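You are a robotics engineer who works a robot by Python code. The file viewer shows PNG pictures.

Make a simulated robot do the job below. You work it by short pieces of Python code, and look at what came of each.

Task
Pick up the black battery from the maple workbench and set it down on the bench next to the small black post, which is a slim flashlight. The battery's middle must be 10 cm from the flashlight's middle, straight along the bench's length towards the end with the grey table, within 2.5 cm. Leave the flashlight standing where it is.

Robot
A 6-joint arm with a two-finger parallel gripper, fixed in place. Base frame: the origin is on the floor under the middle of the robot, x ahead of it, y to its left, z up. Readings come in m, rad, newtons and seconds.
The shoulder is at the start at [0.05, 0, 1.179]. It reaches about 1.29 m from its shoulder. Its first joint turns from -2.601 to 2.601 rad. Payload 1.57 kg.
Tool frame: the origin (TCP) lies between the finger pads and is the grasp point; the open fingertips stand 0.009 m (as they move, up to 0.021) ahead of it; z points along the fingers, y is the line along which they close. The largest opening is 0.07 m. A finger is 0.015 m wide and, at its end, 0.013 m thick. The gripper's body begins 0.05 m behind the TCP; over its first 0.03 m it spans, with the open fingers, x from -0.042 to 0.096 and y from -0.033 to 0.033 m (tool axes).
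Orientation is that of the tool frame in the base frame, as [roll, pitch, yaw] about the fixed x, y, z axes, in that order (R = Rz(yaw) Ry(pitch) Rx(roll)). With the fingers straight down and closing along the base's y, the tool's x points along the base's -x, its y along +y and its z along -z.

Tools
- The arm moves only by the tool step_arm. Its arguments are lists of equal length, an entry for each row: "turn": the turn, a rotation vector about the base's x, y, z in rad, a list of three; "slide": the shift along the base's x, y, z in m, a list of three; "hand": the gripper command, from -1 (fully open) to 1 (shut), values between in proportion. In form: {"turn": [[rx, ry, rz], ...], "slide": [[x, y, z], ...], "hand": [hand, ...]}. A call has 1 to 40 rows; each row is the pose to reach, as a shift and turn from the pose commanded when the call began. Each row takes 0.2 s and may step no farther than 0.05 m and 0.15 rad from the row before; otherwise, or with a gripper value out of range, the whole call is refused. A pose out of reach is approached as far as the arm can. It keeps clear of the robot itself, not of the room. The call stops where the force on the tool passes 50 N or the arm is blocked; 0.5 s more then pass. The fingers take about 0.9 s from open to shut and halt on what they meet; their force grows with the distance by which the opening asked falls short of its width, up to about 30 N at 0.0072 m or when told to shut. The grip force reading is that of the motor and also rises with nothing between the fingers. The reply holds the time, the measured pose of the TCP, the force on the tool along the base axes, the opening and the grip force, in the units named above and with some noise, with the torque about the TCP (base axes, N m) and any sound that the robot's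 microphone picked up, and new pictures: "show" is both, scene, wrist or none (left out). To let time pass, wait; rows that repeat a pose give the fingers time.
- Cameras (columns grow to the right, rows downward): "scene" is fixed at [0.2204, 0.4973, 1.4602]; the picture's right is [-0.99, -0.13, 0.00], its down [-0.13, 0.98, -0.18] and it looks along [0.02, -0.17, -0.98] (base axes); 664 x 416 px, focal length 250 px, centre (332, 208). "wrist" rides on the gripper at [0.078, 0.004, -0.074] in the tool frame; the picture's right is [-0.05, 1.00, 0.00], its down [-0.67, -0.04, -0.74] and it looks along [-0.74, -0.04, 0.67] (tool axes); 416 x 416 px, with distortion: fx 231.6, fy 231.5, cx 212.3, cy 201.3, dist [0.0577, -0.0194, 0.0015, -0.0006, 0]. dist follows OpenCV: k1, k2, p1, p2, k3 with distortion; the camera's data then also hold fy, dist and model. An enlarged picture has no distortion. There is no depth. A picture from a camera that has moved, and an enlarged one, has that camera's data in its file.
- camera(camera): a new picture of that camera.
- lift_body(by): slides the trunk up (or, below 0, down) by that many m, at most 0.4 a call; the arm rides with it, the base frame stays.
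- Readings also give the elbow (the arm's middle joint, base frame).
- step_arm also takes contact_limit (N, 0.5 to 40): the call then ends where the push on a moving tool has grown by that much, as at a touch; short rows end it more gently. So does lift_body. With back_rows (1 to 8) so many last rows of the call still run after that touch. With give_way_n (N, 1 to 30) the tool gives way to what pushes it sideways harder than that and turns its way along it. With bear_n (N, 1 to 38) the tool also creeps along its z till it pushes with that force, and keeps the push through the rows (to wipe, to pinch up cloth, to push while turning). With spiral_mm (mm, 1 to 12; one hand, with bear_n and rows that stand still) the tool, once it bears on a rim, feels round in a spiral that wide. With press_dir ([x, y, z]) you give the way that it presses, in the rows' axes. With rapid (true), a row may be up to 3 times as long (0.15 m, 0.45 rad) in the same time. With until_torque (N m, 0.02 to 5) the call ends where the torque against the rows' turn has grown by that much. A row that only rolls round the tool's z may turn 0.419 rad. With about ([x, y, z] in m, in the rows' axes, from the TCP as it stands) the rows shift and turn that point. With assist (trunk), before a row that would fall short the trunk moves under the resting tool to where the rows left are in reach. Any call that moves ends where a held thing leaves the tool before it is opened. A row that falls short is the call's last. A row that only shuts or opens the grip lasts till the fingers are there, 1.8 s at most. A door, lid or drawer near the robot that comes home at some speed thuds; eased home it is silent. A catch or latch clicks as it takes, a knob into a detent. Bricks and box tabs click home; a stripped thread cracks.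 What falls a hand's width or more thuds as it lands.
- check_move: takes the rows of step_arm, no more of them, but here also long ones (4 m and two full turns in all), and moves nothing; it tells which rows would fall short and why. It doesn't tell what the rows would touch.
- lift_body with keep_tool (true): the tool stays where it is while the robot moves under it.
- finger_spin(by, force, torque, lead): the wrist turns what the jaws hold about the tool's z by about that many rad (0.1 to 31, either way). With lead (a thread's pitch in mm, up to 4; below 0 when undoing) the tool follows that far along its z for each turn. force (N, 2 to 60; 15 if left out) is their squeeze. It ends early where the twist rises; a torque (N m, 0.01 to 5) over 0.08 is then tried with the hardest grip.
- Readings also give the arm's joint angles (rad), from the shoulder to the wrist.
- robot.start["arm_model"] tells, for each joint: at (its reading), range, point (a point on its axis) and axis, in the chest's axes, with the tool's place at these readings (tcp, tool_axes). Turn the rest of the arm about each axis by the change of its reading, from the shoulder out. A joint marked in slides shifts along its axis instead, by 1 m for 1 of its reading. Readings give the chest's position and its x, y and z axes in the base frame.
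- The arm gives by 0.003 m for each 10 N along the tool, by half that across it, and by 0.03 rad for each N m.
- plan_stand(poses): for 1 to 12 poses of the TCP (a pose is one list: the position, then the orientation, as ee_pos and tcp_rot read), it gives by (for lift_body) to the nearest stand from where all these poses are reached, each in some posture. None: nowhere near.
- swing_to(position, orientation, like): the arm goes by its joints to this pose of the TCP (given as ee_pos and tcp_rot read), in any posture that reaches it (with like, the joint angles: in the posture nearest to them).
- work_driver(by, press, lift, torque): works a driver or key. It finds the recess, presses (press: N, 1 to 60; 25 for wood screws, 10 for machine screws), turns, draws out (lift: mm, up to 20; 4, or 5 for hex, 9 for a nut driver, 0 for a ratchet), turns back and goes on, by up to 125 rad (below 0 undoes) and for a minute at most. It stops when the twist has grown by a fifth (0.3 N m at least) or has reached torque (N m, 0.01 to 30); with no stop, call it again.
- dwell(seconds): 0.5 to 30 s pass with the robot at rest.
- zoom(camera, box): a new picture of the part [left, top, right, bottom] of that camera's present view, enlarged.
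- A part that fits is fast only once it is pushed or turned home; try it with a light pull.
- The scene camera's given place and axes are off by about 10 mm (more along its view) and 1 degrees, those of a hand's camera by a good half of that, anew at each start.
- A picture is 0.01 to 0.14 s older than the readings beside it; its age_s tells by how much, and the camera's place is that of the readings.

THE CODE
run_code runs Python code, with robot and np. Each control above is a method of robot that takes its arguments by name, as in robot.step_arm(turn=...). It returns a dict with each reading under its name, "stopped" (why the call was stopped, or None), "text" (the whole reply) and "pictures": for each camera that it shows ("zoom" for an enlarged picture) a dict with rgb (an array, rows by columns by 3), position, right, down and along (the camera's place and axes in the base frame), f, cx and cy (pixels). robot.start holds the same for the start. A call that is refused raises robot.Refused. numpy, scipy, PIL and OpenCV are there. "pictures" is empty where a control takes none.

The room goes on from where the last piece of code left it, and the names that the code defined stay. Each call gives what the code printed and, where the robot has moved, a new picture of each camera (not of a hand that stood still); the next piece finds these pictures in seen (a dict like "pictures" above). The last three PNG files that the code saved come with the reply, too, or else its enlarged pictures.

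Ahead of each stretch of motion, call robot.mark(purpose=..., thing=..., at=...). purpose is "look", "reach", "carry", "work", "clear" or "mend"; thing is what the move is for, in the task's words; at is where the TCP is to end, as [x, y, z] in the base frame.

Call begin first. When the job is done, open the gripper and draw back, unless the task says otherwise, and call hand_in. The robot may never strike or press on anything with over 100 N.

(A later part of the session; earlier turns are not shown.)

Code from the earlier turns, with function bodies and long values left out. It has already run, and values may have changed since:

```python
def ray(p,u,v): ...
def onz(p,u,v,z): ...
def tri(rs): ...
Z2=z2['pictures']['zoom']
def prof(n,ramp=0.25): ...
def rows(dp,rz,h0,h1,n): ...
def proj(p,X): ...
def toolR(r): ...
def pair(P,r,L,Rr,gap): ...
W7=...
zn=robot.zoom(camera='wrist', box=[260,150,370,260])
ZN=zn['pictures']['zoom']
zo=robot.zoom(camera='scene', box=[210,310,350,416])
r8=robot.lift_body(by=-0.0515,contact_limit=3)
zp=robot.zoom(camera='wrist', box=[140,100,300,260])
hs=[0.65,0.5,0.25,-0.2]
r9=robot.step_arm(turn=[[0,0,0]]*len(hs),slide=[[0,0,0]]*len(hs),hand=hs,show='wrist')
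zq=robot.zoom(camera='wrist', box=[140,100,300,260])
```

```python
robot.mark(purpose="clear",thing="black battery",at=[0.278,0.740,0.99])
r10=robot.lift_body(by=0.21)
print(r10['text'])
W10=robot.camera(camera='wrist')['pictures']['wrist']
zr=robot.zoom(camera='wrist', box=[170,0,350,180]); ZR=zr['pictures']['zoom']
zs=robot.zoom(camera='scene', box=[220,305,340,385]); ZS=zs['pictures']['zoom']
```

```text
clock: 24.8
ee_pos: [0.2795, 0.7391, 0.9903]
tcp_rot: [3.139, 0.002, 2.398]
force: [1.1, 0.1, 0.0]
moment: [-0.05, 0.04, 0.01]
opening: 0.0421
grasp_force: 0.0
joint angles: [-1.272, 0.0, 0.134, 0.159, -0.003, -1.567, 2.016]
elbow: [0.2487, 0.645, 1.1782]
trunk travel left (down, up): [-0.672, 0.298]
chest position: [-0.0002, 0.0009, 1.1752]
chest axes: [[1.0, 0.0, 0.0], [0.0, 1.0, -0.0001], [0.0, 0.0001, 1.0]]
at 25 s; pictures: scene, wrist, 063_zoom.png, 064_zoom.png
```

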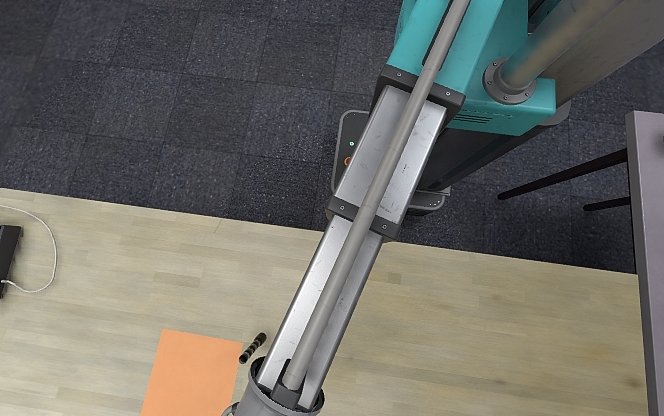

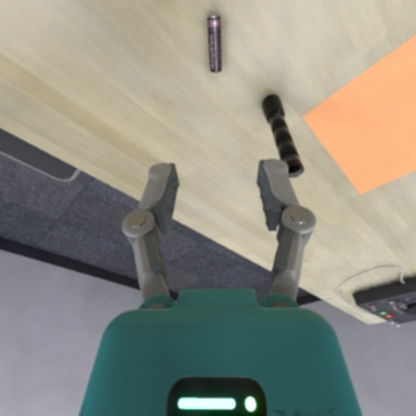

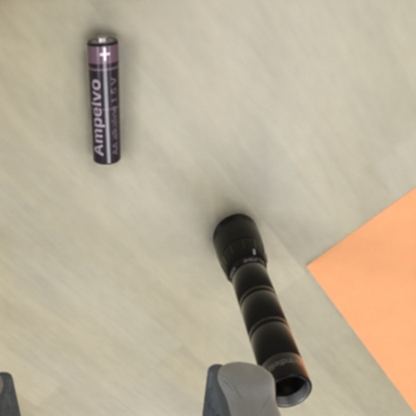

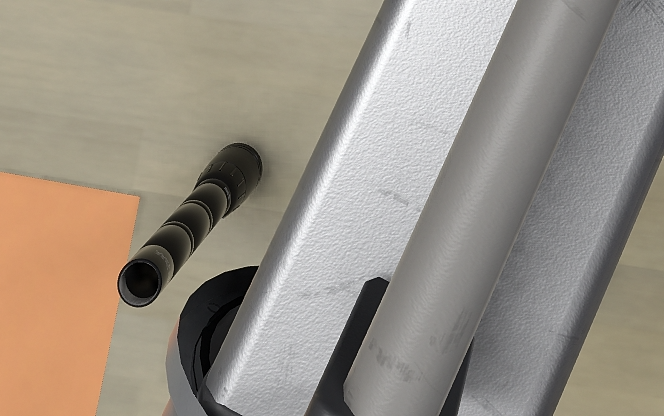

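```python
a=onz(ZR,102,38,0.766);b=onz(ZR,107,160,0.766);m=(a+b)/2
f=onz(ZR,234,232,0.759)
print('battery',m.round(4),'len',np.linalg.norm(a-b).round(4),'flash',f.round(4),'offset',(m-f).round(4))
print('flash top before/after',onz(Z2,256,285,0.9).round(4),onz(ZS,139,283,0.9).round(4))
e1=onz(W10,0,129,0.759);e2=onz(W10,130,194,0.759);print('edge',e1.round(3),e2.round(3))
```

```text
battery [0.2816 0.7442 0.766 ] len 0.0495 flash [0.3805 0.7494 0.759 ] offset [-0.0989 -0.0052  0.007 ]
flash top before/after [0.3733 0.7355 0.9   ] [0.3738 0.7353 0.9   ]
edge [0.139 0.457 0.759] [0.336 0.462 0.759]
at 25 s; pictures: none, as the robot has not moved
```

Request:
hand_in()

```text
Handed in.
```

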